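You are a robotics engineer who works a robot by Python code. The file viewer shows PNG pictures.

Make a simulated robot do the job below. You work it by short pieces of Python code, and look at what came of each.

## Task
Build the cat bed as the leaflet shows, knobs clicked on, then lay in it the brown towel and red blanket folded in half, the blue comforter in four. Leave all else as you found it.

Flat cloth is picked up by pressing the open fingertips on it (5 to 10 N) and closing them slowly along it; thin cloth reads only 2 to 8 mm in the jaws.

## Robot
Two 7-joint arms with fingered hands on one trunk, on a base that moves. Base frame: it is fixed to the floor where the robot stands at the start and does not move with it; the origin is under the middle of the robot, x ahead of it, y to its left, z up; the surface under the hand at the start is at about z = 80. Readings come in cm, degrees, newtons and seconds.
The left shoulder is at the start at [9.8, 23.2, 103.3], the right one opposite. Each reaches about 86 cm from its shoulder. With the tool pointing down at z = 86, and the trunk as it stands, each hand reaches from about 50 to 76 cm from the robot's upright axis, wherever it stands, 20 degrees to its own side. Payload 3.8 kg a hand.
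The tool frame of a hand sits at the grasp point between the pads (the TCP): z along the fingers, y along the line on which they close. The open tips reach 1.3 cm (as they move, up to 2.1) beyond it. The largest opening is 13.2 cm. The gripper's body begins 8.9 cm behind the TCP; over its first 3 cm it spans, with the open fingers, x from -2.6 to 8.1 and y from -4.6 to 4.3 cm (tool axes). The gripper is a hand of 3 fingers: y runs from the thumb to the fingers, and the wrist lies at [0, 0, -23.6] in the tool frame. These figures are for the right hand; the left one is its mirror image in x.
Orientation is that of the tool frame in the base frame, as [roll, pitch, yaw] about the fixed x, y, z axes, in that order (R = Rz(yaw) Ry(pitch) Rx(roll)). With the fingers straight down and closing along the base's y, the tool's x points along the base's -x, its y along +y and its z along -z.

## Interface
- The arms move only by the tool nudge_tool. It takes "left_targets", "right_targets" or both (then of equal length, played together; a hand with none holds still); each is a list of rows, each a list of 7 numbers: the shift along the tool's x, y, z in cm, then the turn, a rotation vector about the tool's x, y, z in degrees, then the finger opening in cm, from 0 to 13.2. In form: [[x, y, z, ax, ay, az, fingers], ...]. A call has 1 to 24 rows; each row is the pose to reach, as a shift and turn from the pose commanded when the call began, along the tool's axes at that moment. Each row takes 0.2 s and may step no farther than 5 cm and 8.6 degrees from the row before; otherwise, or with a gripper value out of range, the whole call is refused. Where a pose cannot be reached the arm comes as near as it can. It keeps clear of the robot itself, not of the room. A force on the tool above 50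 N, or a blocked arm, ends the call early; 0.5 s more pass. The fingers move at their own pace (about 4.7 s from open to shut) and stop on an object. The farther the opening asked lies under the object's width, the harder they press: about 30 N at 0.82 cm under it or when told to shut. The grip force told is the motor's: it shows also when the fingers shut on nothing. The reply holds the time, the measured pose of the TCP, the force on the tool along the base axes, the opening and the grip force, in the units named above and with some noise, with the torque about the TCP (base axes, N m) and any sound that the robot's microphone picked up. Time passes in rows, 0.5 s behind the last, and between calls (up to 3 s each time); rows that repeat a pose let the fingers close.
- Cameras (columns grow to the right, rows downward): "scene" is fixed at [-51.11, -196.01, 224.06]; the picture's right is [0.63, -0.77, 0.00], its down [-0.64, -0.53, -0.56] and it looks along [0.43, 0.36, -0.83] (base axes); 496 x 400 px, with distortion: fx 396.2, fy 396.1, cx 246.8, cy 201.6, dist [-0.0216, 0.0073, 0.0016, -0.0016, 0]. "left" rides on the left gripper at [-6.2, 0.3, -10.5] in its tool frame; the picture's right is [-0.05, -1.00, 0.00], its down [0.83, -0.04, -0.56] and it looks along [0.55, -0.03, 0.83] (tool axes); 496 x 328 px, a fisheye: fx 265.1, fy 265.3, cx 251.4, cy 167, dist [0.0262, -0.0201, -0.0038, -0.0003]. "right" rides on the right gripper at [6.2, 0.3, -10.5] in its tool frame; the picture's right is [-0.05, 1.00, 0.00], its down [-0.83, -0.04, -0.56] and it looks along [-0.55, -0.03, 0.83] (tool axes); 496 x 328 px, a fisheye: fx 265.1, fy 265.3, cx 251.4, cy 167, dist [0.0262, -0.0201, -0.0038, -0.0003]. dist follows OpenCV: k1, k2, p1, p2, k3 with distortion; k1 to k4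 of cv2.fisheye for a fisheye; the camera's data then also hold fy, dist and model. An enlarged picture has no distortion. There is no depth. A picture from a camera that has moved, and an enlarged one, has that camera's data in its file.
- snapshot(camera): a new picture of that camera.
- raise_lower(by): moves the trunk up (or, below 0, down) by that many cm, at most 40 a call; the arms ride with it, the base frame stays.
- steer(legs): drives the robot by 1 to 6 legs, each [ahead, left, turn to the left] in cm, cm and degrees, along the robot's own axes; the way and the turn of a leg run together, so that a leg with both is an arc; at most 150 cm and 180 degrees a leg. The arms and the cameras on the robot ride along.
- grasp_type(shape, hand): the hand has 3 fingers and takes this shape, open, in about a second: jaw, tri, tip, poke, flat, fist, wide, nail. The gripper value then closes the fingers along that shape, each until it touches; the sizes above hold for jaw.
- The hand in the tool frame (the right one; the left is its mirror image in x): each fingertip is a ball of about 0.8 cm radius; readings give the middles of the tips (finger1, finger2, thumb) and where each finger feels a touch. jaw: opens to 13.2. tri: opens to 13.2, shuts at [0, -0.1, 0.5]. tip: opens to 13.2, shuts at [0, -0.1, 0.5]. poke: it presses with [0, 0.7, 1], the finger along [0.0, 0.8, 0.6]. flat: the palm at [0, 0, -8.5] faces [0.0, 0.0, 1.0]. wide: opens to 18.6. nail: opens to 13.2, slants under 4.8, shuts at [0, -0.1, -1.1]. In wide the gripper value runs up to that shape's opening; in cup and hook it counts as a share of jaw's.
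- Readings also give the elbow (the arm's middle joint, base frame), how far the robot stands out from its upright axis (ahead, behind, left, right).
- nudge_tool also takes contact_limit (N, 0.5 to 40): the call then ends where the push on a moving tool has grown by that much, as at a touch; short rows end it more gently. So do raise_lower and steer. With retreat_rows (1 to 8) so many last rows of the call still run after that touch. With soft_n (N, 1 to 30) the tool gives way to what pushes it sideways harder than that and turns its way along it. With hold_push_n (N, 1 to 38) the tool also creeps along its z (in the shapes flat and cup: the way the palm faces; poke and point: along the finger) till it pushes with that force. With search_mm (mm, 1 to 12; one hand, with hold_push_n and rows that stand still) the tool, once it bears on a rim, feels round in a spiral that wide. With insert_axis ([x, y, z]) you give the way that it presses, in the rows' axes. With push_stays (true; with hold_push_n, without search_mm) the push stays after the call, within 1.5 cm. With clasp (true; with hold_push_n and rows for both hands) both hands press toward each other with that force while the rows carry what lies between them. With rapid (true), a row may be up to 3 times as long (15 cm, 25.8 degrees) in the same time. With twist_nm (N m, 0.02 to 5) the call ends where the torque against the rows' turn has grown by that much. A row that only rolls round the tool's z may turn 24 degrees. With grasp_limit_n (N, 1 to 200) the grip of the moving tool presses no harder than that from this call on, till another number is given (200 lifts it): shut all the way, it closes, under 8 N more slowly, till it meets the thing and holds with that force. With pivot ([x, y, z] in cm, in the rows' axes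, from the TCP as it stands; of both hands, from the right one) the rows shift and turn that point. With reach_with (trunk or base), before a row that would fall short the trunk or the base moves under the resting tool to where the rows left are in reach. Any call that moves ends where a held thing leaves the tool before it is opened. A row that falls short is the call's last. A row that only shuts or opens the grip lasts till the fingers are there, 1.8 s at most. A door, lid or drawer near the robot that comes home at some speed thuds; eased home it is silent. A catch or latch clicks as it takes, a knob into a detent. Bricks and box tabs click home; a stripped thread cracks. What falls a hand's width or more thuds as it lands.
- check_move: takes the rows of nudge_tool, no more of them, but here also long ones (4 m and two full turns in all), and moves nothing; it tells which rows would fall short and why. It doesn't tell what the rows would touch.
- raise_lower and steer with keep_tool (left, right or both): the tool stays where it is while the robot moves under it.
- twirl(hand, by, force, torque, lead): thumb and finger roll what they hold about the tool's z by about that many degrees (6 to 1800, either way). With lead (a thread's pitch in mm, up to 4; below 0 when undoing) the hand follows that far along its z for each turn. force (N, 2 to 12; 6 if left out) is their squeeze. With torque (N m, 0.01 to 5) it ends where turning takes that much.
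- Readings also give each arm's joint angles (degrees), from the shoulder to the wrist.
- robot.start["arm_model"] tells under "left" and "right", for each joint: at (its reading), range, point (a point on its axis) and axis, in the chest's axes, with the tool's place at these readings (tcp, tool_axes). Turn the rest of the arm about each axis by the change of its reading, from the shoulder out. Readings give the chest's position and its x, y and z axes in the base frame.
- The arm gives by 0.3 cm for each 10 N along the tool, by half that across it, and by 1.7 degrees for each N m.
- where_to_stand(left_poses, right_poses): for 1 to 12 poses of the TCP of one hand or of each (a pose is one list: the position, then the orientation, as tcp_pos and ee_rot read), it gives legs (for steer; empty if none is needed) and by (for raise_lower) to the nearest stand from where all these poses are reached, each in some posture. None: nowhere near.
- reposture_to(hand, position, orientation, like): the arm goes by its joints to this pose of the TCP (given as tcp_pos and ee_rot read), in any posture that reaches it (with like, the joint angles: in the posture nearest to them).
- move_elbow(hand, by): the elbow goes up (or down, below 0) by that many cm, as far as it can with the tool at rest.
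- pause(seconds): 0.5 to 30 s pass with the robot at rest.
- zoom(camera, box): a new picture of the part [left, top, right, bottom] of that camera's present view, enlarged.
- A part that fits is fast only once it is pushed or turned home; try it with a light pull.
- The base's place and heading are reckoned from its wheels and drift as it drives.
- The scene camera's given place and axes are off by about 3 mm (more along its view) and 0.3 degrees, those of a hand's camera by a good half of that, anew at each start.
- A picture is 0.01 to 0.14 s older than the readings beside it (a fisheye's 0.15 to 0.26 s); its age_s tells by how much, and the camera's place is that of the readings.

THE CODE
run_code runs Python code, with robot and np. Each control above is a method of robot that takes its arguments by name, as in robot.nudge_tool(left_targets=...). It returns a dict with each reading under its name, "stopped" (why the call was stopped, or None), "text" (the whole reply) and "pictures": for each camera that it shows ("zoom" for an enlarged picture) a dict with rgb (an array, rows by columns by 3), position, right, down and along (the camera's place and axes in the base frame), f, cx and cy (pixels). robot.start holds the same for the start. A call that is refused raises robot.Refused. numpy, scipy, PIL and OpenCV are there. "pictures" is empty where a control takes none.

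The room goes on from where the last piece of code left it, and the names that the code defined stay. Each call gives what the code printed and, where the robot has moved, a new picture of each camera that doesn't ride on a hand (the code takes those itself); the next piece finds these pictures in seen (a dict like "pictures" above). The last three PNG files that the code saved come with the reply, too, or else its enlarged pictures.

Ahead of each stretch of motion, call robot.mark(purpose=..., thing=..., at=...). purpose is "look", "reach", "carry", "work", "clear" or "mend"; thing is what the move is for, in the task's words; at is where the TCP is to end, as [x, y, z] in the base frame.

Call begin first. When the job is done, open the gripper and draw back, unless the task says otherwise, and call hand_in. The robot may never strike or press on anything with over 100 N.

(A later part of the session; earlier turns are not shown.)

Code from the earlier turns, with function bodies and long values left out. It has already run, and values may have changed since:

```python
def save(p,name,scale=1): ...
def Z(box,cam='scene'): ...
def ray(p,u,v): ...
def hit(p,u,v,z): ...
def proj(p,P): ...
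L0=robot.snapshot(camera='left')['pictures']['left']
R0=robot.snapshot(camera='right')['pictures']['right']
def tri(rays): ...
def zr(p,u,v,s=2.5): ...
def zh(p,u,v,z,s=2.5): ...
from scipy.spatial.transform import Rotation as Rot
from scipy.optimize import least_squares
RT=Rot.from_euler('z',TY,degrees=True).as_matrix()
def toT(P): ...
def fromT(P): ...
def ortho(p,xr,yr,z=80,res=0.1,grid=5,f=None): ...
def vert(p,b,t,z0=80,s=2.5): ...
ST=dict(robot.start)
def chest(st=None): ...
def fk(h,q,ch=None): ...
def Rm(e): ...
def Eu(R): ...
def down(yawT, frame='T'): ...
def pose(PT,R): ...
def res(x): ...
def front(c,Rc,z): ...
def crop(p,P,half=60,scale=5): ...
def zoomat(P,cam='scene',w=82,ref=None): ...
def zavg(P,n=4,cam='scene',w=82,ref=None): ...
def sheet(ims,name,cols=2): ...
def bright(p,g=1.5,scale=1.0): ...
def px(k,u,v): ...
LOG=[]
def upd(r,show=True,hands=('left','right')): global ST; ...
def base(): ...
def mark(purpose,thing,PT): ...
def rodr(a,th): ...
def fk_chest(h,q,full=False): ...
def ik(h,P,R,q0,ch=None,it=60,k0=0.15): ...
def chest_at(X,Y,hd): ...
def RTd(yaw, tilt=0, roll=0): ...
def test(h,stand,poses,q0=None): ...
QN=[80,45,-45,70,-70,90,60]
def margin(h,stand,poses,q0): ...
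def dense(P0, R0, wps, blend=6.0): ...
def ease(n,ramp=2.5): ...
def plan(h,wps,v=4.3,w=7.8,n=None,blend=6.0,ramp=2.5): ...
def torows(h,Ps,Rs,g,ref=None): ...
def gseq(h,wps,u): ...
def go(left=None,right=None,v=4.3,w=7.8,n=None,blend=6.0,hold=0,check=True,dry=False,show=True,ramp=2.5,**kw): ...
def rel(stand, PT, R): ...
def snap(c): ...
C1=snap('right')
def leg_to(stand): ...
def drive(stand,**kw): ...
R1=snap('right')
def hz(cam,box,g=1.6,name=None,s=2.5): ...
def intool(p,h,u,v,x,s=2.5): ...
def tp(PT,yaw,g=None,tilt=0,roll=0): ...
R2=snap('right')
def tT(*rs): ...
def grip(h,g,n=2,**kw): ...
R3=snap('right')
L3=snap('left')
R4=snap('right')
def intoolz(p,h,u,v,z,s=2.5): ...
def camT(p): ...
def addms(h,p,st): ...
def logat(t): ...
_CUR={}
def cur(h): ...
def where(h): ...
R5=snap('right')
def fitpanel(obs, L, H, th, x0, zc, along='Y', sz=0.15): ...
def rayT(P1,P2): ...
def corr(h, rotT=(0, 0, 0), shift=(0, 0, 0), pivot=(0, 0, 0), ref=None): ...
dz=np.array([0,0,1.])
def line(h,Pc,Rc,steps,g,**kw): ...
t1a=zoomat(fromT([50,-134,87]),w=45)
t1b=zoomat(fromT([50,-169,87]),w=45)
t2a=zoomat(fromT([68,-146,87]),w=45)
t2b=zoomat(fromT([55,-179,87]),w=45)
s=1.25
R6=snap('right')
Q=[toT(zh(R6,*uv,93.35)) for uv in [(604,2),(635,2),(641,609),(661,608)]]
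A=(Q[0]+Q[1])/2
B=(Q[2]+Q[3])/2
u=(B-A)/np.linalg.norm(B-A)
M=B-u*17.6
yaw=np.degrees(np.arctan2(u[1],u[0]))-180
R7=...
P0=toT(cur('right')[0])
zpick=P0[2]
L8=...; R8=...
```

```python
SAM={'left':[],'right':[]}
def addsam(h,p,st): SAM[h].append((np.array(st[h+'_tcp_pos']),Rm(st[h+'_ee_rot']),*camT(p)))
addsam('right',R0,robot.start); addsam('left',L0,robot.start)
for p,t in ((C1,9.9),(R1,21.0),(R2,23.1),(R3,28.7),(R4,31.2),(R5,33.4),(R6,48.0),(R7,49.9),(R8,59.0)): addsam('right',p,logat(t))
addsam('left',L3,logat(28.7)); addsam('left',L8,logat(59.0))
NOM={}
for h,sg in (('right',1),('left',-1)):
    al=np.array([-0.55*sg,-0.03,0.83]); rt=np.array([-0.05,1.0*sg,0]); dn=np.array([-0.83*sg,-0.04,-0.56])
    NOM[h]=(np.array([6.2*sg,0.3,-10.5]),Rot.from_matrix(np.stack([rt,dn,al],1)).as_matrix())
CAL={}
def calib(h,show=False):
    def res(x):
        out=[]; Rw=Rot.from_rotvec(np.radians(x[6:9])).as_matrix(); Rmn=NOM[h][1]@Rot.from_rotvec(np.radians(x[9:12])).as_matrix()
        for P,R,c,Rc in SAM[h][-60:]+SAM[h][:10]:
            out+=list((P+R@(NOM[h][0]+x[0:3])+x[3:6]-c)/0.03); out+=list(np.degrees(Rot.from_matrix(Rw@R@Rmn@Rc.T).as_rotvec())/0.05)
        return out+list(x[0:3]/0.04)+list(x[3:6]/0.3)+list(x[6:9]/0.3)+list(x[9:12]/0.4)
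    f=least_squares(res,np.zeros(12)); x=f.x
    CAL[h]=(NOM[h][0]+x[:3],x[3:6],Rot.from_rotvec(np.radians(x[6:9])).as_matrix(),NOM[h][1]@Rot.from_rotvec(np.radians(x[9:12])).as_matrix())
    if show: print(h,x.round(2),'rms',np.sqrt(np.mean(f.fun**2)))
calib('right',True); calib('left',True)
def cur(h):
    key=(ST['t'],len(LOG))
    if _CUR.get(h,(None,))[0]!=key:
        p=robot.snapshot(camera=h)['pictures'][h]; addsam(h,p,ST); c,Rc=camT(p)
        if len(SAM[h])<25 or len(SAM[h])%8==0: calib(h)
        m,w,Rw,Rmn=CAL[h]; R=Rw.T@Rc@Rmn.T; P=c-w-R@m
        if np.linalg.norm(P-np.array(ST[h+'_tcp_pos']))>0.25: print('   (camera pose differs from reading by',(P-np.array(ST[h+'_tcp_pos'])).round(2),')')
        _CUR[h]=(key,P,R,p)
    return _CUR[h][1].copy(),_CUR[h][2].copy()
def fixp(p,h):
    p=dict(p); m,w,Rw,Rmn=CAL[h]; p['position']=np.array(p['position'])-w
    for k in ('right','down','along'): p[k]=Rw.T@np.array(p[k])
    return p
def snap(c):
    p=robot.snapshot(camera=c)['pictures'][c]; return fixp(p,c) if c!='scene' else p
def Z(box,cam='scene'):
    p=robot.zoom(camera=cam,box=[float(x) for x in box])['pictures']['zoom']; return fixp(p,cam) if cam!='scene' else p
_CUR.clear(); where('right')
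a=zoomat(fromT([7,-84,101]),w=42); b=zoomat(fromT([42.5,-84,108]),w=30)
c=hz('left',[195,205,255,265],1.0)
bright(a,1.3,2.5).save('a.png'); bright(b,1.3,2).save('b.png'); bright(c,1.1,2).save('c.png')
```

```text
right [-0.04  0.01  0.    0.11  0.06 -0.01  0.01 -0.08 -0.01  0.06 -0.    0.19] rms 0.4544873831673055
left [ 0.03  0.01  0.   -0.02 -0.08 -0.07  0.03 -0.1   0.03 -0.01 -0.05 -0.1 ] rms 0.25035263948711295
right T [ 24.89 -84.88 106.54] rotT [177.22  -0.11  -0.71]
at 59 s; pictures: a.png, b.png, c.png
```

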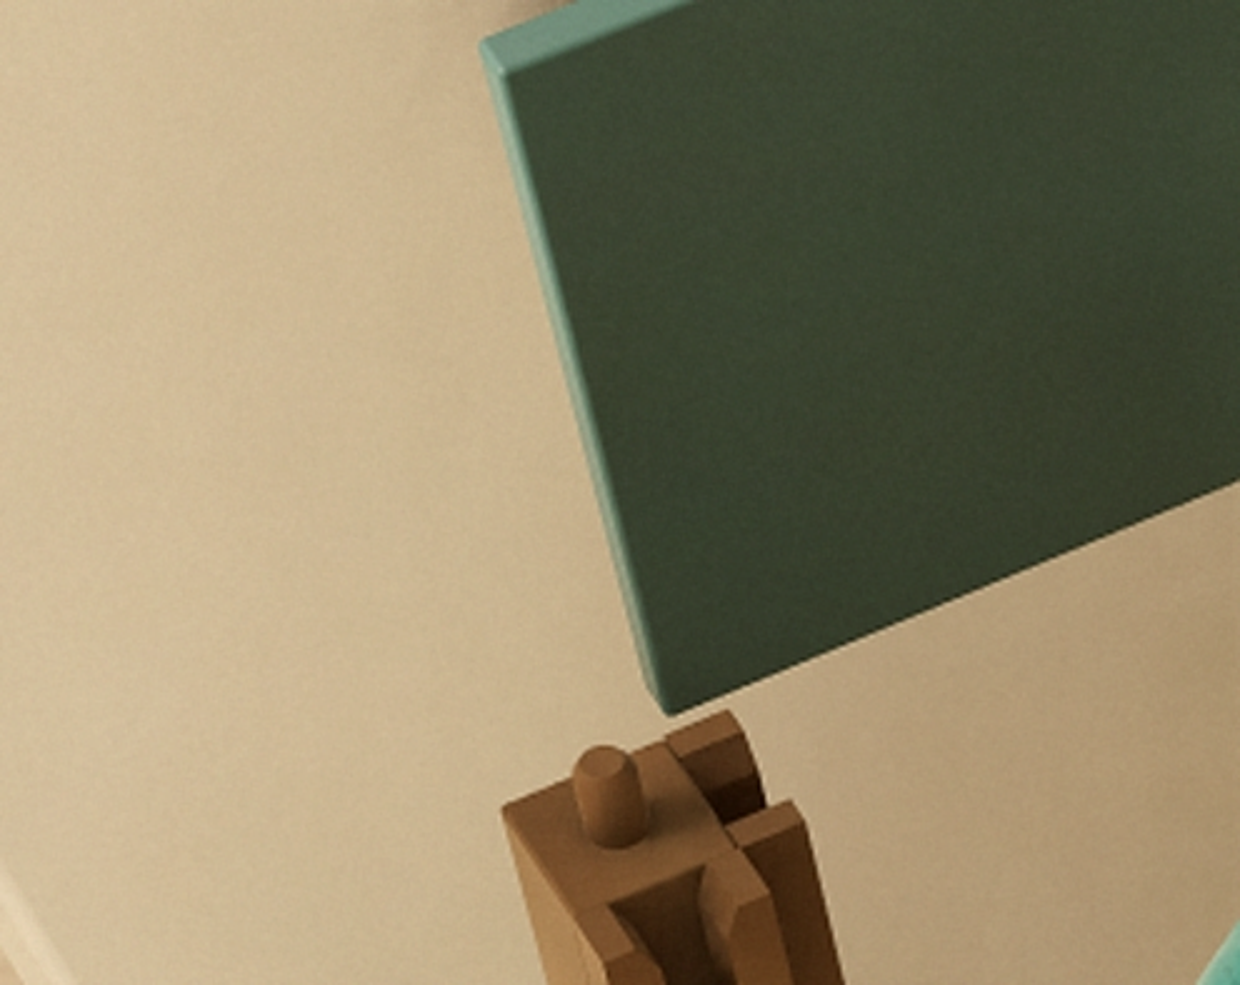

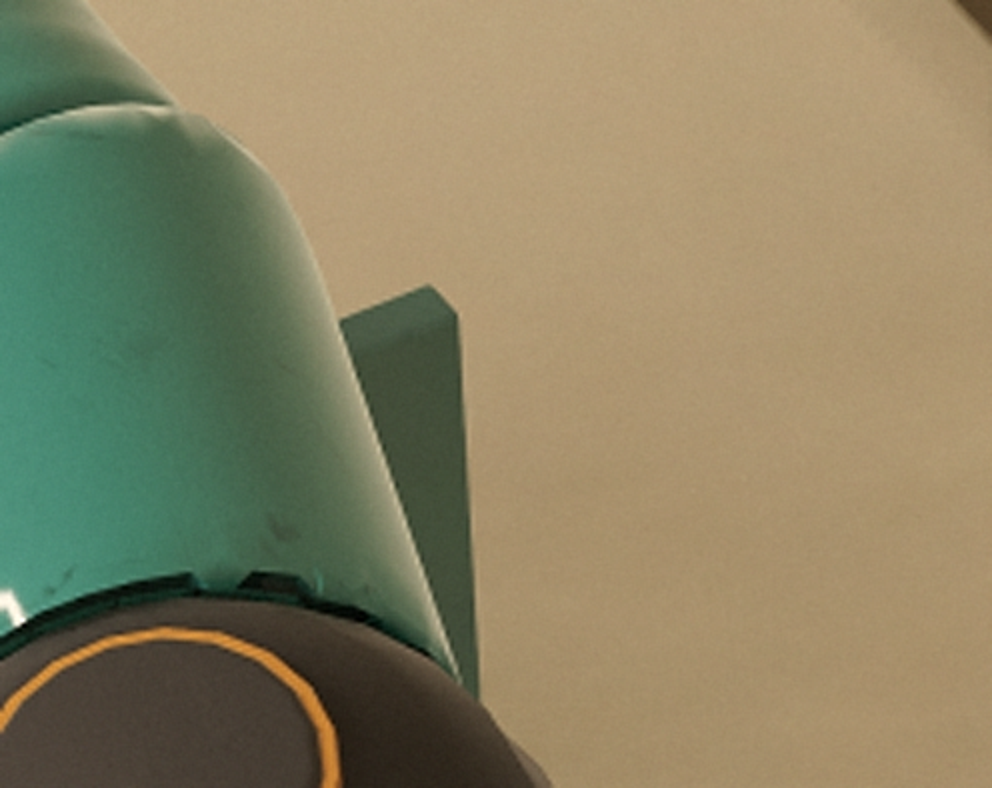

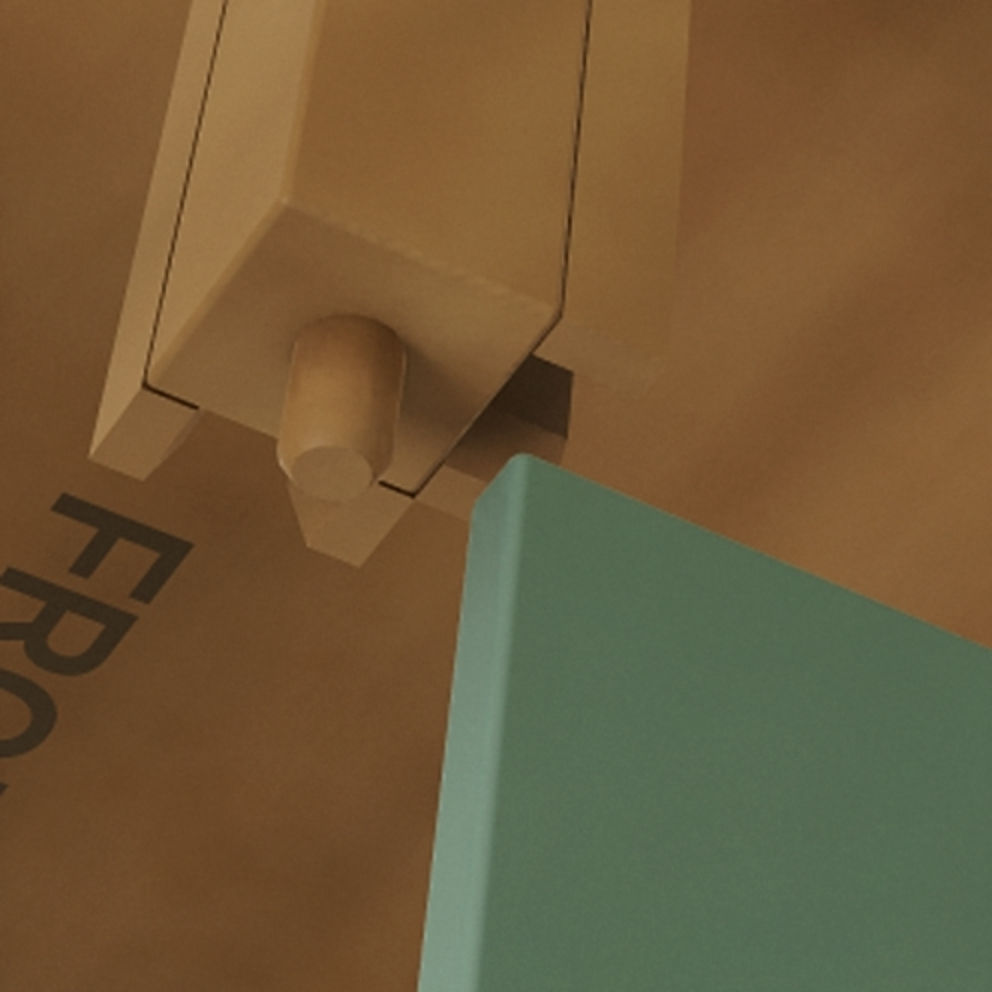

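```python
Lp=[toT(zh(c,*uv,94.9,2)) for uv in [(283,198),(562,316),(413,496),(144,385)]]
Sp=[toT(zh(a,*uv,94.5)) for uv in [(501,808),(666,740),(738,848),(573,918)]]
print(np.array(Lp)); print(np.array(Sp))
off=np.mean(Sp,0)-np.mean(Lp,0); print(off)
def shifted(p,offT):
    p=dict(p); p['position']=np.array(p['position'])+RT@np.array(offT); return p
c2=shifted(c,off)
print('corner left-bottom',tT(zr(c2,522,450,2),zr(a,647,687)),' right-bottom',tT(zr(c2,471,506,2),zr(a,668,718)))
obs=[(a,668,718,2.5,(-1,-1,0)),(a,647,687,2.5,(-1,1,0)),(a,503,74,2.5,(-1,-1,1)),(a,479,41,2.5,(-1,1,1)),(b,430,283,2,(1,1,1)),(b,459,315,2,(1,-1,1)),(c2,522,450,2,(-1,1,0)),(c2,471,506,2,(-1,-1,0))]
for L in (35.2,35.35): x=fitpanel(obs,L,13.0,0.88,[25,-84,96],80+106.54-zpick,along='X',sz=0.15)
print('groove bottoms X',7.15,42.89,'Y',-83.92,-83.72)
```

```text
[[  4.13 -84.68  94.9 ]
 [  6.94 -84.65  94.9 ]
 [  6.93 -87.47  94.9 ]
 [  4.13 -87.46  94.9 ]]
[[  4.34 -82.57  94.5 ]
 [  7.15 -82.57  94.5 ]
 [  7.14 -85.28  94.5 ]
 [  4.33 -85.31  94.5 ]]
[ 0.21  2.13 -0.4 ]
corner left-bottom (array([  7.01, -82.8 ,  95.93]), [0.01, 0.01])  right-bottom (array([  6.98, -83.63,  95.97]), [0.01, 0.01])
bottom middle [ 24.62 -83.23  96.1 ] rot XYZ [-0.48 -0.43 -0.05] rms 0.020240339961292386
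 ends bottom [  7.02 -83.22  95.97] [ 42.22 -83.25  96.23]  top middle [ 24.52 -83.12 109.1 ]
bottom middle [ 24.66 -83.11  95.99] rot XYZ [-0.6  -0.13  0.33] rms 0.015570278867715812
 ends bottom [  6.99 -83.22  95.95] [ 42.33 -83.01  96.03]  top middle [ 24.63 -82.98 108.99]
groove bottoms X 7.15 42.89 Y -83.92 -83.72
at 59 s; pictures: none, as the robot has not moved
```

```python
Pc,Rc=corr('right',(0.5,0.2,0.1),(0.37,-0.67,0),(0,0,-10.0))
P0,_=cur('right')
line('right',Pc,Rc,[0.5*(P0-Pc)-0.1*dz,-0.3,-0.6,-0.9,-1.2,-1.5,-1.8,-2.1,-2.5,-3.0,-3.5,-4.0,-4.5],0,contact_limit=3)
a=zoomat(fromT([7,-84,96]),w=30); bright(a,1.3,2).save('a.png')
b=zoomat(fromT([42.5,-84,99]),w=42); bright(b,1.3,2).save('b.png')
save(snap('left'),'c.png',2)
```

```text
t 62.0 stopped: None
  right T [ 25.28 -85.69 102.05] rotT [177.9   0.   -0.7] F(T) [ 0.1  0.  -1.9] tq [-0.    0.01  0.  ] w 0.6 gf 30.3 q [108.8, 35.4, -75.0, 75.9, -80.3, 95.0, 4.3]
   * right_touch : [[1.19, 0.44, 0.39], [-1.23, 0.38, 0.46], [0.03, -0.56, 0.34]]
   * right joints allow a turn about the tool's z of : [170.0, -170.0]
right T [ 25.29 -85.69 102.05] rotT [177.93   0.02  -0.72]
at 62 s; pictures: scene, a.png, b.png, c.png
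```

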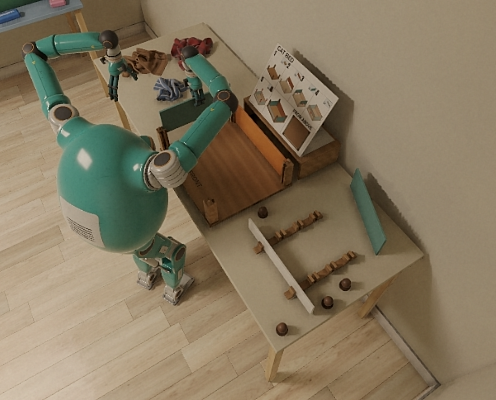

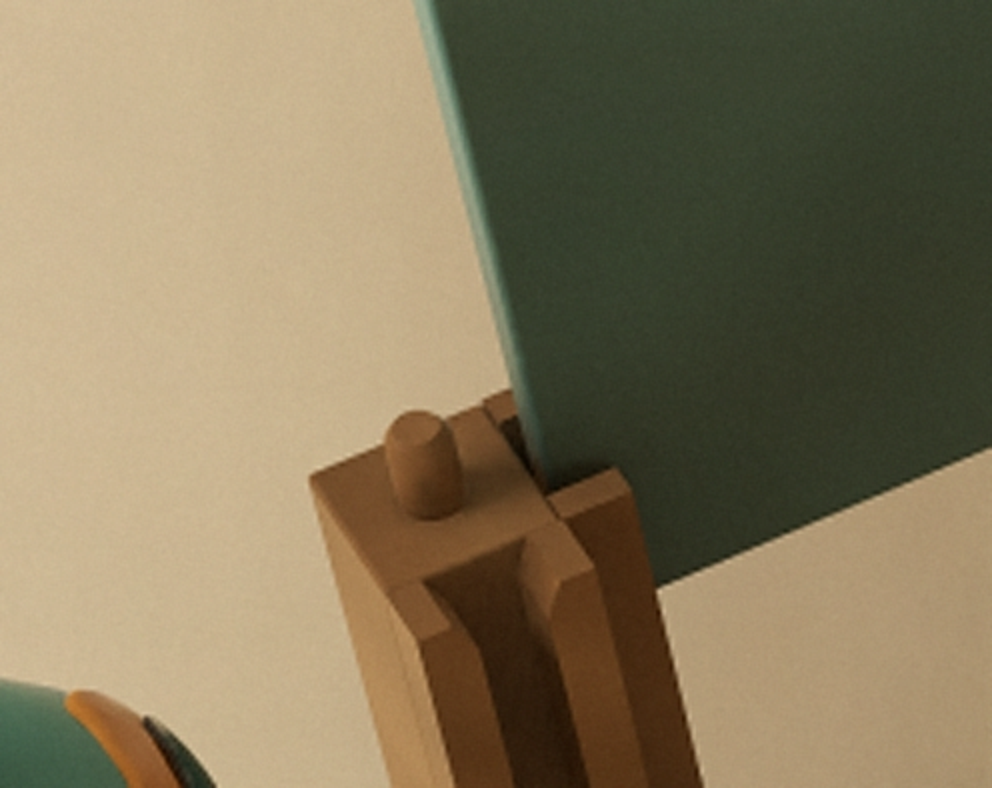

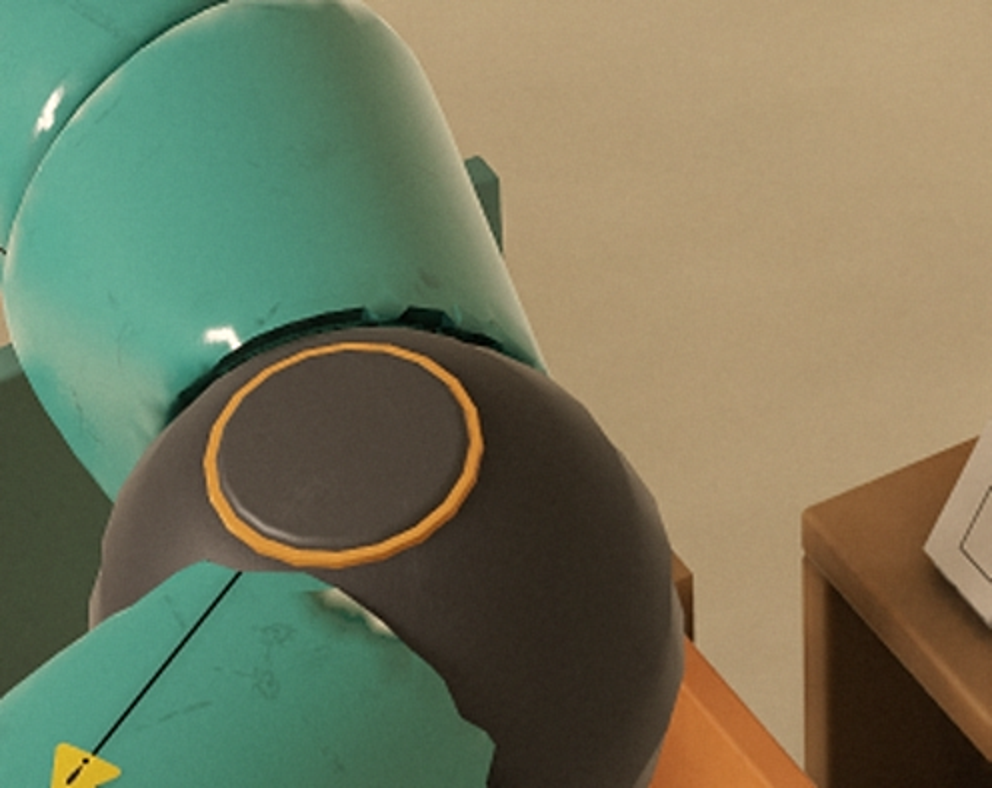

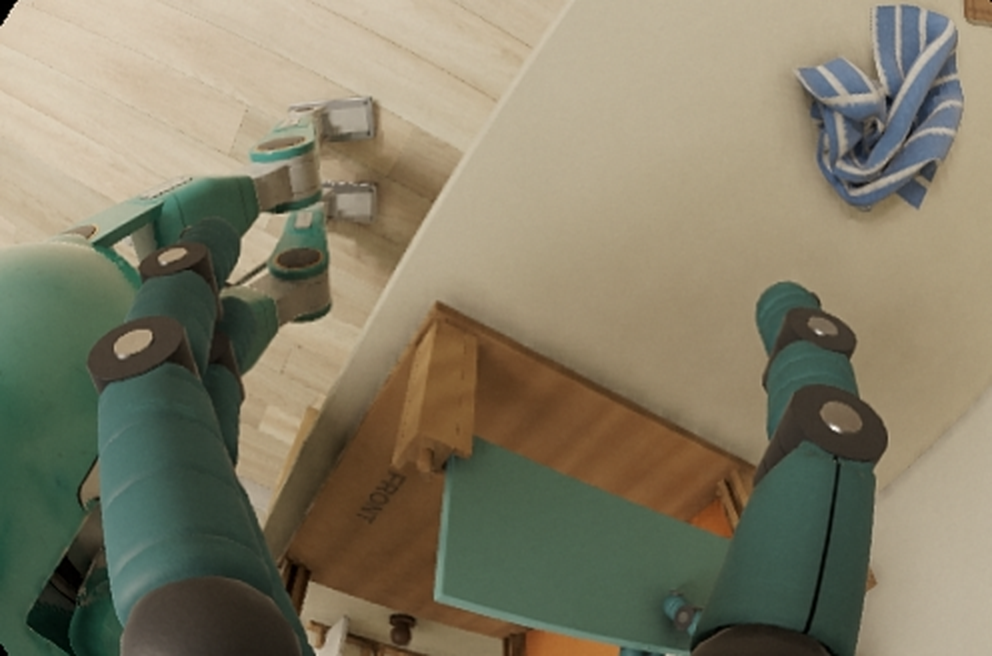

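```python
Pc,Rc=cur('right')
line('right',Pc,Rc,[-0.5*k for k in range(1,20)]+[-9.8,-10.1,-10.4,-10.7,-11.0],0,contact_limit=6)
a=zoomat(fromT([7,-84,92]),w=35); bright(a,1.3,2).save('a.png')
b=zoomat(fromT([42.5,-84,90]),w=42); bright(b,1.3,2).save('b.png')
for st in [(-20,-150,60),(-20,-150,55),(-19,-148,52)]:
    print(st); test('right',st,[('t2',[61.4,-163.8,90.3],RTd(-113)),('hover',[61.4,-163.8,100],RTd(-113)),('up',[55,-163.8,100],RTd(-113)),('up2',[45,-155,108],RTd(-140)),('R',[25,-131.5,107],RTd(180)),('R',[25,-131.5,91],RTd(180))],QN)
```

```text
t 67.3 stopped: stopped in row 24 (right hand): the force on the tool changed by as much as was asked; the commanded pose now lies on the row's line, as far along as the tool got
  right T [ 25.29 -85.73  91.91] rotT [177.9   0.   -0.7] F(T) [-0.1 -0.  -1.4] tq [-0.01  0.02 -0.01] w 0.6 gf 30.1 q [100.4, 33.1, -79.2, 77.6, -87.0, 86.5, 5.4]
   * right_touch : [[1.17, 0.41, 0.42], [-1.26, 0.45, 0.4], [0.06, -0.45, 0.25]]
   * right joints allow a turn about the tool's z of : [170.0, -170.0]
   * stopped in row 24 (right hand) : the force on the tool changed by as much as was asked; the commanded pose now lies on the row's line, as far along as the tool got
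right T [ 25.28 -85.73  91.9 ] rotT [177.88   0.01  -0.69]
(-20, -150, 60)
  t2         err 0.00 [ 30. 100. -47.  48. -61.  75.  40.] elbow [  33. -170.  120.]
  hover      err 0.00 [ 38. 106. -44.  46. -65.  87.  40.] elbow [  32. -170.  124.]
  up         err 0.00 [ 30. 125. -58.  74. -44.  69.  44.] elbow [  28. -172.  132.]
  up2        err 0.00 [ 54. 132. -54.  98. -56.  81.  98.] elbow [  23. -176.  135.]
  R          err 9.71 [120.  92. -91. 119. -67.  89. 172.] elbow [  33. -160.  130.]
  R          err 10.89 [ 126.   83. -129.  123.  -80.   56.  172.] elbow [  32. -156.  131.]
(-20, -150, 55)
  t2         err 0.00 [ 44.  92. -43.  44. -77.  82.  43.] elbow [  33. -171.  117.]
  hover      err 0.00 [ 60.  97. -51.  43. -79.  93.  42.] elbow [  32. -171.  122.]
  up         err 0.00 [ 43. 115. -53.  72. -61.  79.  52.] elbow [  28. -176.  128.]
  up2        err 0.00 [ 51. 123. -42.  96. -61.  87. 103.] elbow [  25. -177.  132.]
  R          err 7.89 [ 136.   83. -112.  114.  -63.   80.  172.] elbow [  30. -161.  134.]
  R          err 16.45 [ 150.   52. -147.  122.  -49.   27.  172.] elbow [  21. -148.  142.]
(-19, -148, 52)
  t2         err 0.00 [ 46.  91. -44.  47. -79.  83.  43.] elbow [  33. -171.  117.]
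  hover      err 0.00 [ 62.  96. -52.  45. -80.  93.  42.] elbow [  32. -171.  122.]
  up         err 0.00 [ 47. 113. -53.  73. -64.  80.  53.] elbow [  28. -176.  127.]
  up2        err 0.00 [ 51. 121. -40.  97. -63.  88. 103.] elbow [  25. -177.  131.]
  R          err 7.38 [ 143.   80. -119.  116.  -60.   76.  172.] elbow [  29. -161.  136.]
  R          err 15.81 [ 151.   49. -147.  124.  -46.   25.  172.] elbow [  21. -147.  142.]
at 67 s; pictures: scene, a.png, b.png
```

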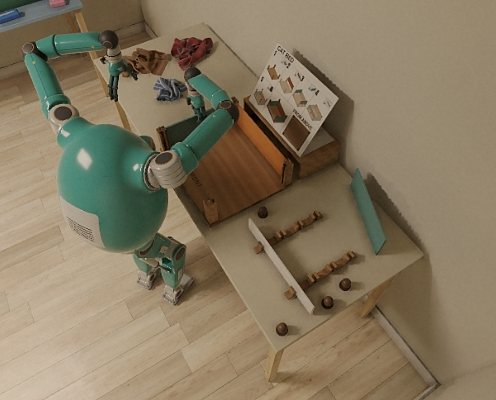

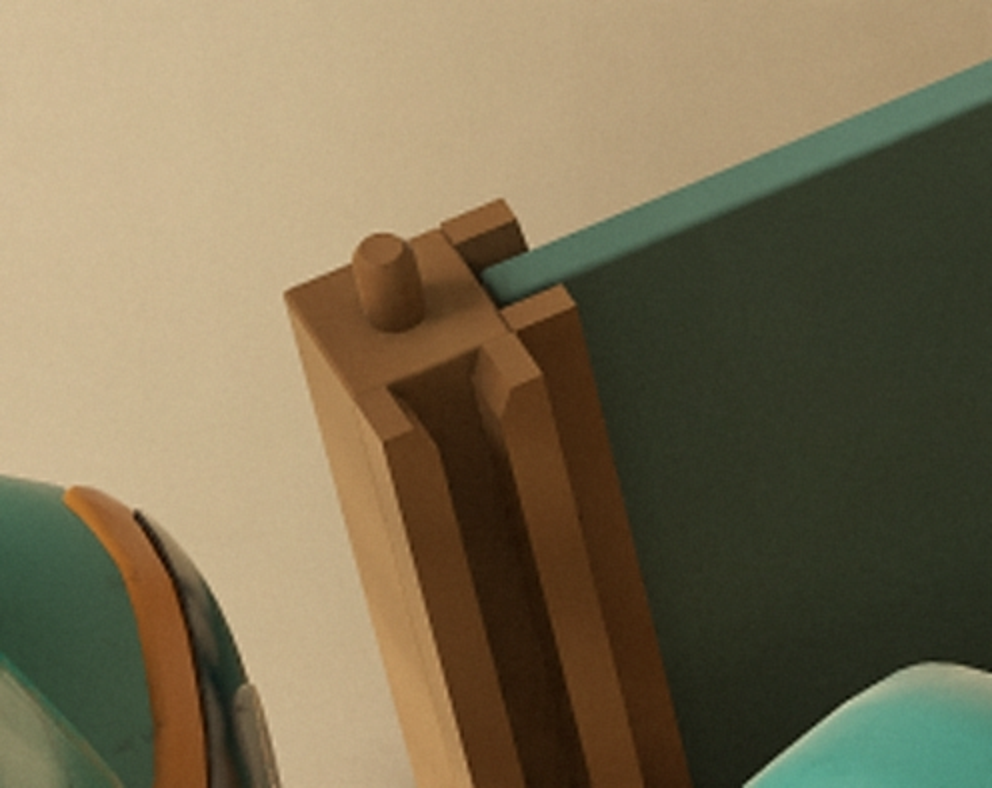

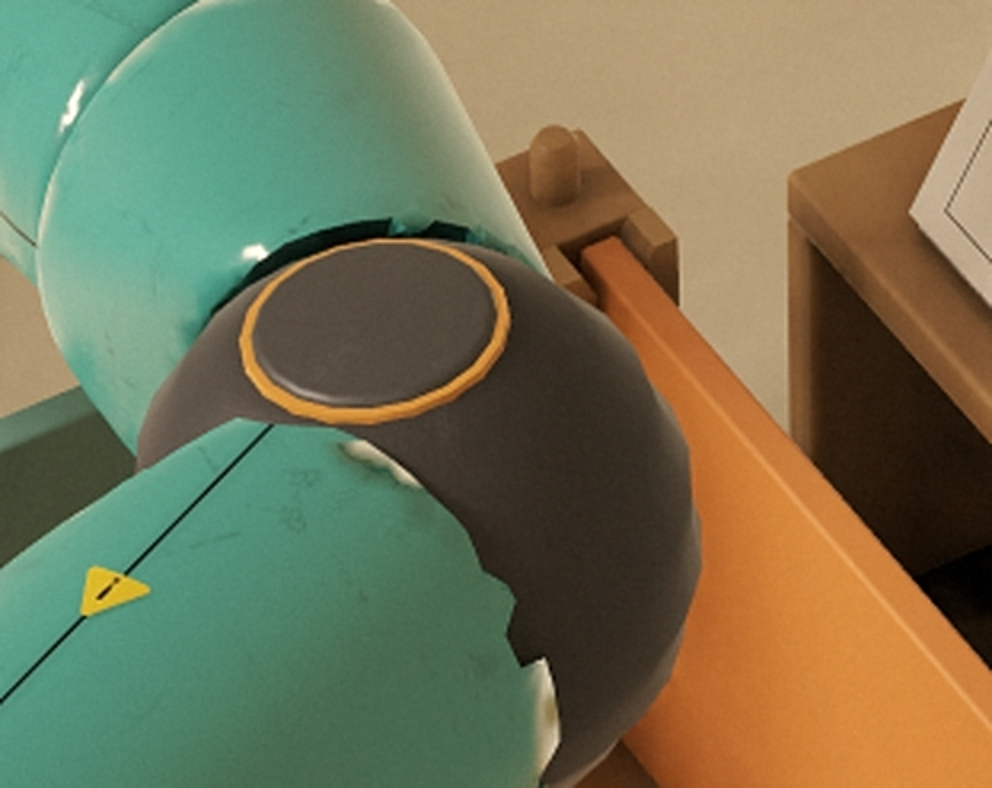

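```python
mark('clear','first teal side panel',[25.3,-85.7,102])
grip('right',3.2,1)
sC=(-20,-149,53)
test('right',sC,[('t2',[61.4,-163.8,90.3],RTd(-113)),('up2',[45,-155,108],RTd(-80)),('R',[25,-131.5,107],RTd(0)),('R',[25,-131.5,91],RTd(0))],QN)
P,R=rel(sC,[60,-163.8,102],RTd(-113)); print(toT(P),Eu(RT.T@R))
mark('reach','second teal side panel',[61.4,-163.8,90.3])
P0,R0_=cur('right')
go(right=[(P0+11*dz,R0_,3.2),tp([36,-120,104],-70,3.6),(P,R,3.6)],blend=6)
drive(sC)
where('right'); R9=snap('right'); save(R9,'a.png',2.5)
```

```text
t 68.5 stopped: None
  right T [ 25.3  -85.74  91.9 ] rotT [177.9   0.   -0.7] F(T) [0.  0.  0.2] tq [ 0.01  0.01 -0.01] w 3.31 gf 0.1 q [100.3, 33.1, -79.2, 77.6, -87.0, 86.4, 5.4]
   * left_mean force : [0.19, -0.25, 0.08]
   * right_mean force : [0.0, 0.01, 0.07]
   * right joints allow a turn about the tool's z of : [170.0, -170.0]
  tips [[1.19, 2.32, 0.51], [-1.16, 2.28, 0.54], [0.05, -2.47, 0.43]]
  t2         err 0.00 [ 48.  89. -44.  42. -80.  84.  41.] elbow [  32. -170.  117.]
  up2        err 0.00 [ 44. 121. -35.  94. -61.  87.  42.] elbow [  25. -177.  132.]
  R          err 0.00 [102.  81. -68. 114. -71.  96.  21.] elbow [  33. -160.  127.]
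  R          err 0.00 [ 86.  78. -76. 119. -89.  79.  23.] elbow [  34. -159.  120.]
[  46.65 -154.47  102.  ] [-180.     0.  -136.5]
t 73.4 stopped: None
  right T [  46.64 -154.39  102.15] rotT [-179.9   -0.1 -136.4] F(T) [0.  0.  0.2] tq [-0.    0.01  0.  ] w 3.72 gf 0.1 q [84.7, 100.5, -83.2, 47.7, -70.4, 90.0, 42.4]
   * right joints allow a turn about the tool's z of : [130.0, -210.0]
leg [-25.9, -30.8, 23.5]
t 77.0 stopped: None
  left T [ -18.48 -103.22  108.27] rotT [-179.7    0.2  -36.7] F(T) [ 0.4 -0.4 -0.4] tq [0.05 0.07 0.  ] w 13.2 gf 0.0 q [106.2, 86.4, -70.2, 120.2, -67.7, 95.0, 59.1]
  right T [  59.78 -163.69  102.13] rotT [-179.8   -0.1 -112.5] F(T) [0.1 0.  0.1] tq [-0.02  0.02  0.  ] w 3.72 gf 0.2 q [84.7, 100.6, -83.2, 48.0, -70.4, 89.9, 42.5]
base (array([ -20.46, -149.5 ]), 53.400000000000006)
right T [  59.8  -163.67  102.15] rotT [-179.81   -0.11 -112.51]
at 77 s; pictures: scene, a.png
```

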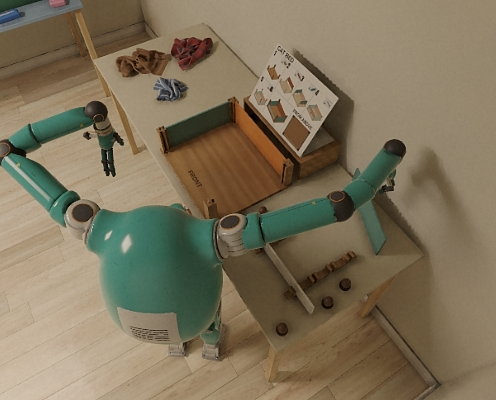

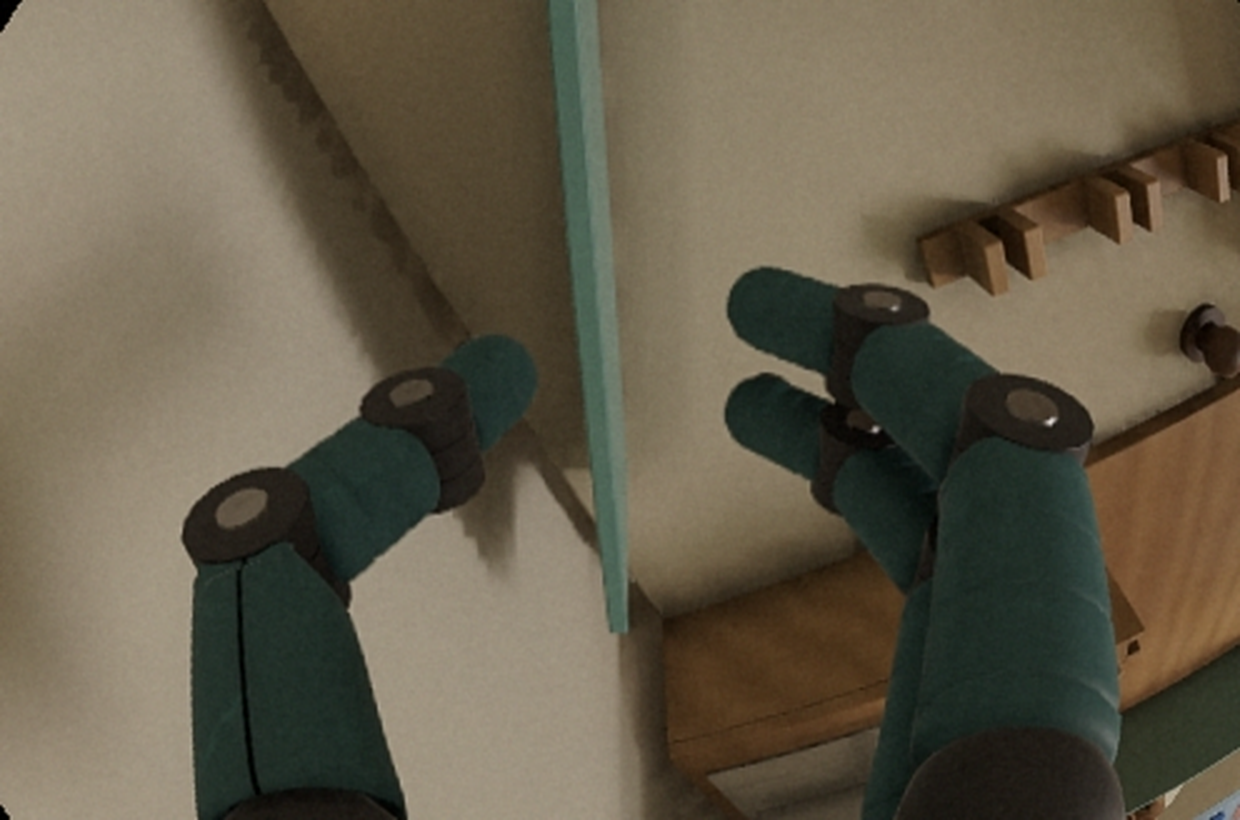

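```python
Q=[toT(zh(R9,*uv,93.35)) for uv in [(549,2),(579,2),(609,633),(629,632)]]
print(Q, 'post',toT(zh(R9,1143,631,94.9)))
A=(Q[0]+Q[1])/2; B=(Q[2]+Q[3])/2; u=(B-A)/np.linalg.norm(B-A); M=B-u*17.6
yaw=np.degrees(np.arctan2(u[1],u[0]))-180; print(M,yaw)
if np.linalg.norm(M[:2]-[61.4,-163.5])<2.5:
    go(right=[tp([M[0],M[1],98],yaw,3.0),tp([M[0],M[1],90.3],yaw,3.0)],v=3.0,blend=2)
    where('right')
    R10=snap('right'); save(R10,'a.png',2.5)
```

```text
[array([  58.83, -170.85,   93.35]), array([  58.1 , -170.47,   93.35]), array([  68.74, -147.22,   93.35]), array([  67.87, -146.9 ,   93.35])] post [  41.65 -132.29   94.9 ]
[  61.53 -163.3    93.35] -112.63426071531896
t 78.8 stopped: None
  right T [  61.54 -163.27   90.25] rotT [-179.8   -0.1 -112.4] F(T) [0.  0.  0.2] tq [0.   0.   0.01] w 3.0 gf 0.0 q [69.0, 91.1, -84.2, 40.3, -61.0, 76.3, 37.7]
   * right joints allow a turn about the tool's z of : [130.0, -210.0]
right T [  61.54 -163.27   90.24] rotT [-179.79   -0.15 -112.42]
at 79 s; pictures: scene, a.png
```

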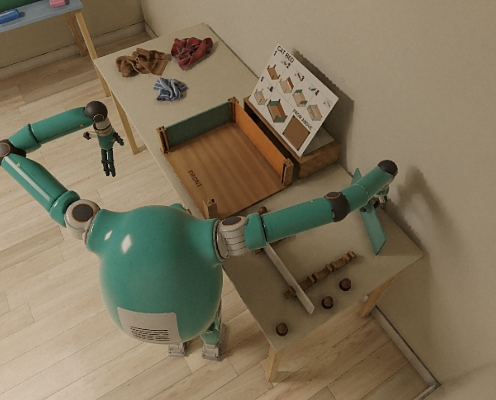

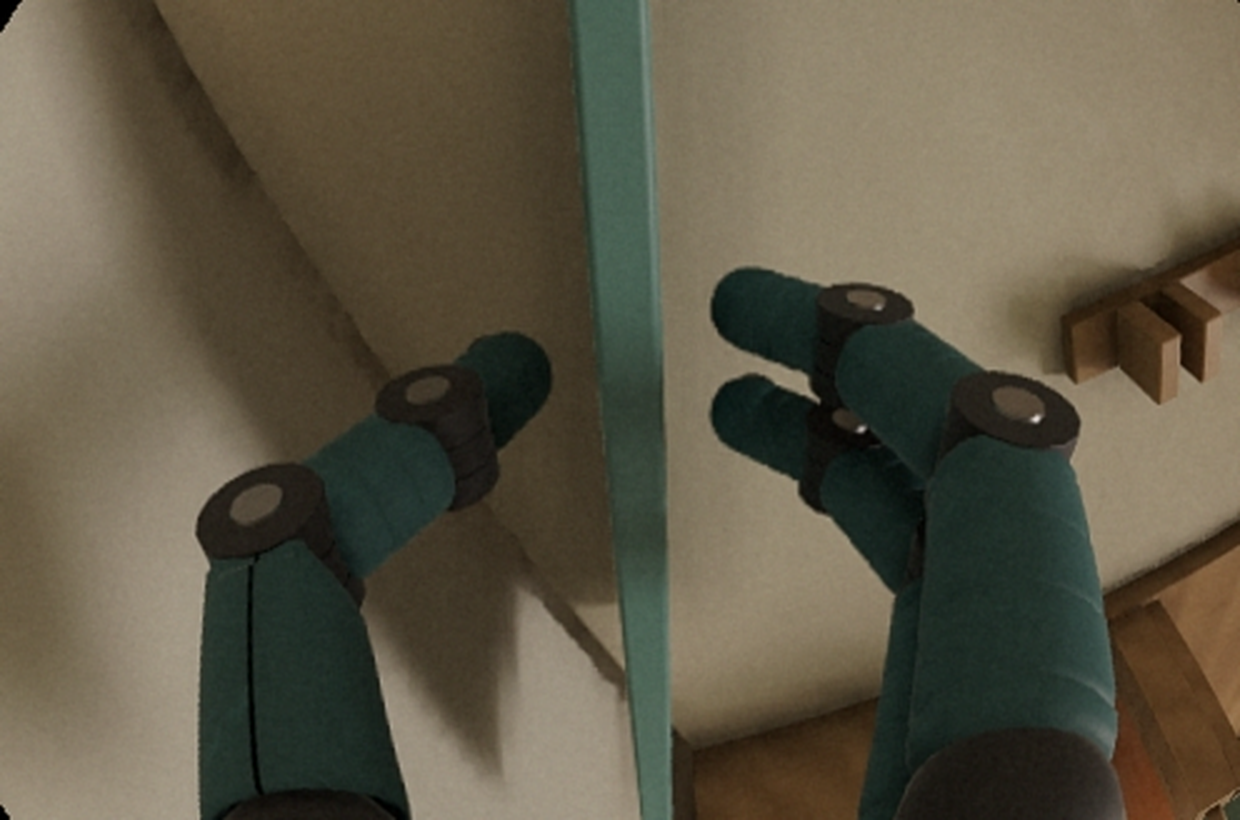

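```python
grip('right',0,3)
mark('carry','second teal side panel',[25,-131.2,91.8])
P0=toT(cur('right')[0]); zpick=P0[2]
if 0.4<ST['right_grip_width']<1.0:
    go(right=[tp([P0[0]-0.3,P0[1],96],-112.5),tp([50,-161,108],-102),tp([36,-146,108.5],-50),tp([25.5,-132,108.3],-0.5,roll=-2.2),tp([25.1,-131.2,106.7],-0.5,roll=-2.2)],blend=4,v=4.0,w=6.5)
    where('right')
    R8=snap('right'); L8=snap('left'); save(R8,'a.png',2.5); save(L8,'b.png',2.5)
    s1=hz('scene',[190,125,310,225],1.2,'c.png')
```

```text
t 81.4 stopped: None
  right T [  61.57 -163.31   90.35] rotT [-179.8   -0.2 -112.4] F(T) [-0.2 -0.1  0.2] tq [ 0.   -0.03  0.  ] w 0.62 gf 30.1 q [69.2, 91.2, -84.2, 40.4, -61.1, 76.4, 37.8]
   * left_mean force : [0.05, -0.35, -0.42]
   * right_mean force : [-0.06, 0.13, 0.32]
   * right_touch : [[1.16, 0.51, 0.42], [-1.16, 0.44, 0.38], [0.08, -0.42, 0.3]]
   * right joints allow a turn about the tool's z of : [130.0, -210.0]
  tips [[1.19, 0.98, 0.51], [-1.22, 0.97, 0.48], [0.01, -0.95, 0.29]]
t 86.6 stopped: None
  right T [  25.23 -131.11  106.95] rotT [178.1   0.   -0.7] F(T) [-0.   0.1 -2.1] tq [-0.   -0.02  0.  ] w 0.62 gf 30.1 q [99.8, 79.1, -65.4, 111.4, -72.1, 99.2, 21.0]
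   * right_touch : [[1.17, 0.51, 0.35], [-1.22, 0.49, 0.38], [0.04, -0.38, 0.33]]
   * right joints allow a turn about the tool's z of : [150.0, -190.0]
right T [  25.23 -131.1   106.97] rotT [178.11  -0.    -0.74]
at 87 s; pictures: scene, a.png, b.png, c.png
```

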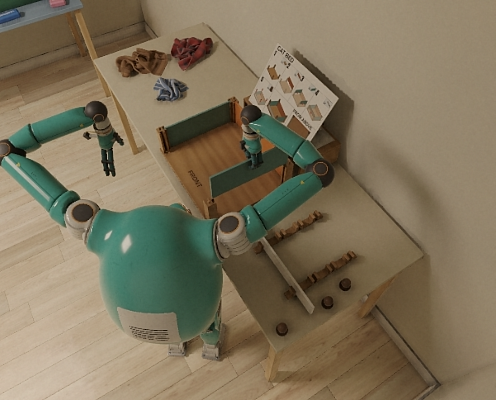

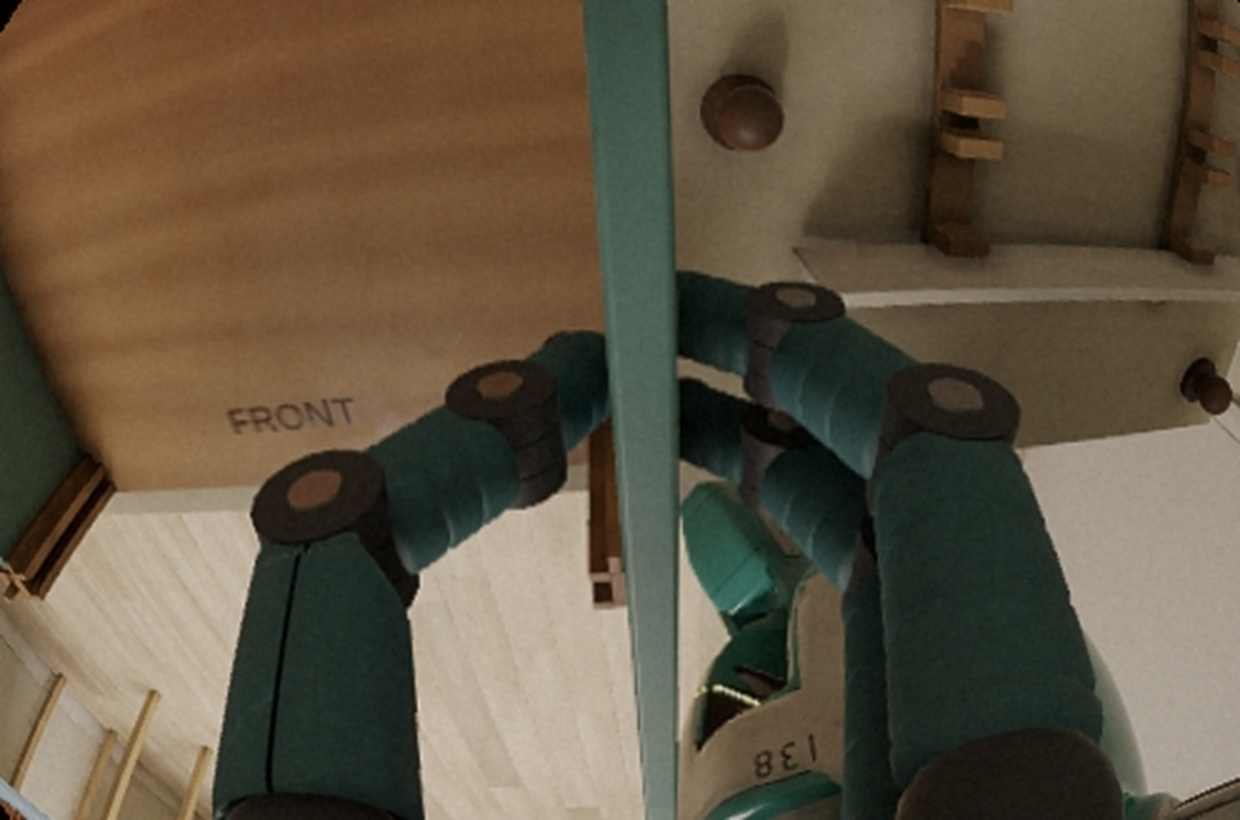

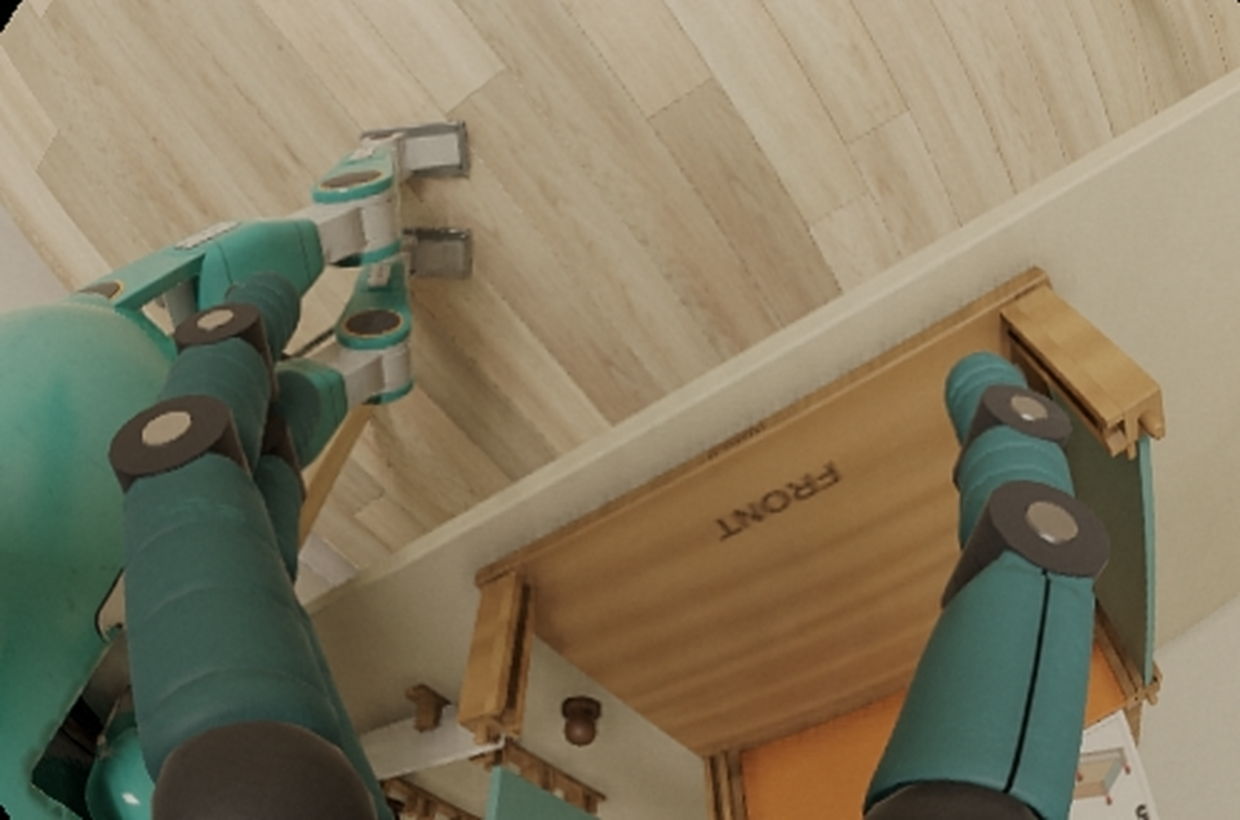

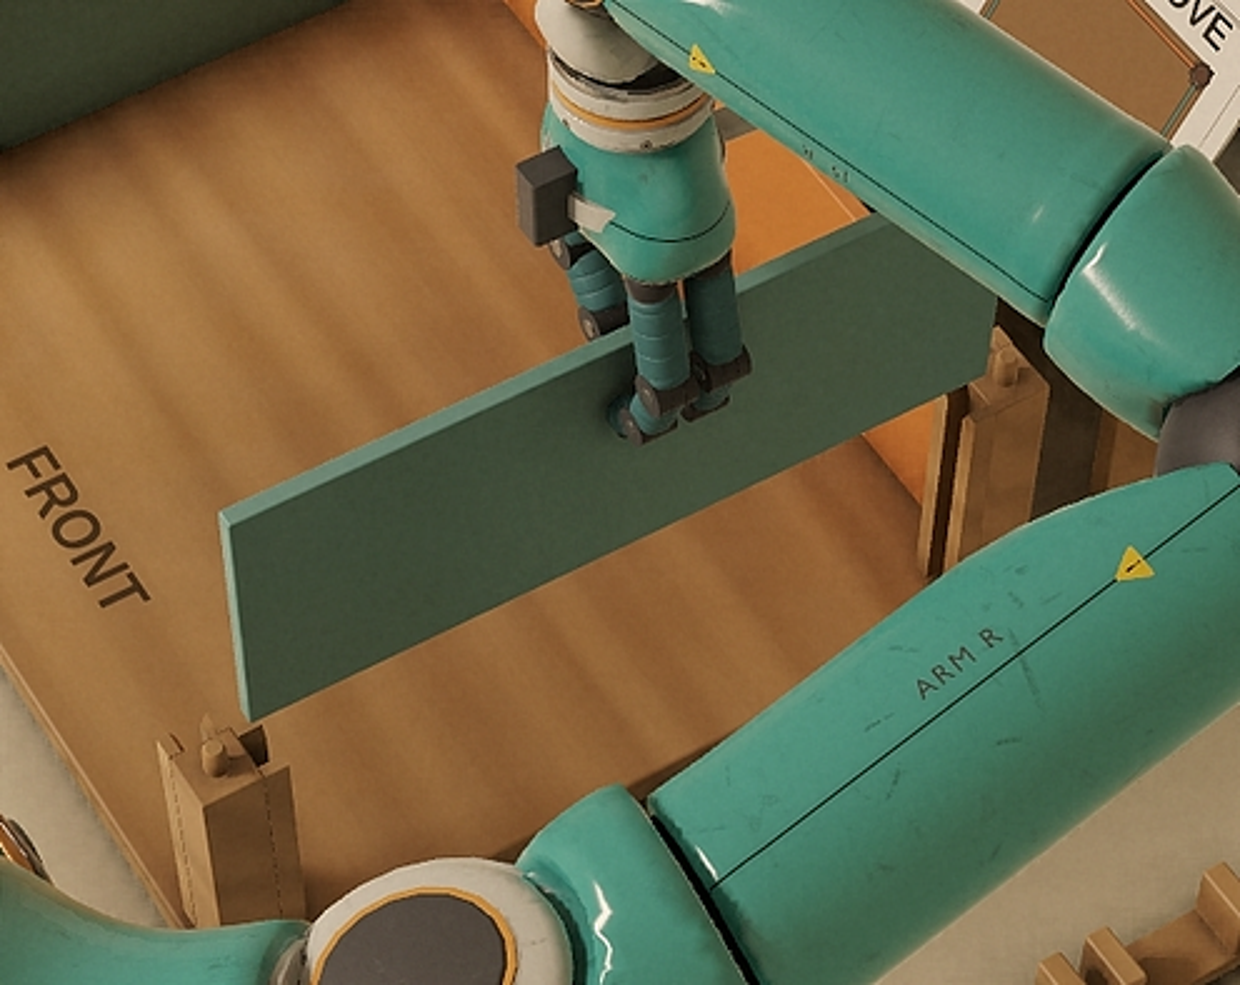

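```python
a=zoomat(fromT([7.5,-130.5,101.5]),w=42); b=zoomat(fromT([42.5,-130.5,96]),w=30)
c=hz('left',[170,272,226,328],1.0)
bright(a,1.3,2.5).save('a.png'); bright(b,1.4,2).save('b.png'); bright(c,1.1,2).save('c.png')
```

```text
at 87 s; pictures: a.png, b.png, c.png
```

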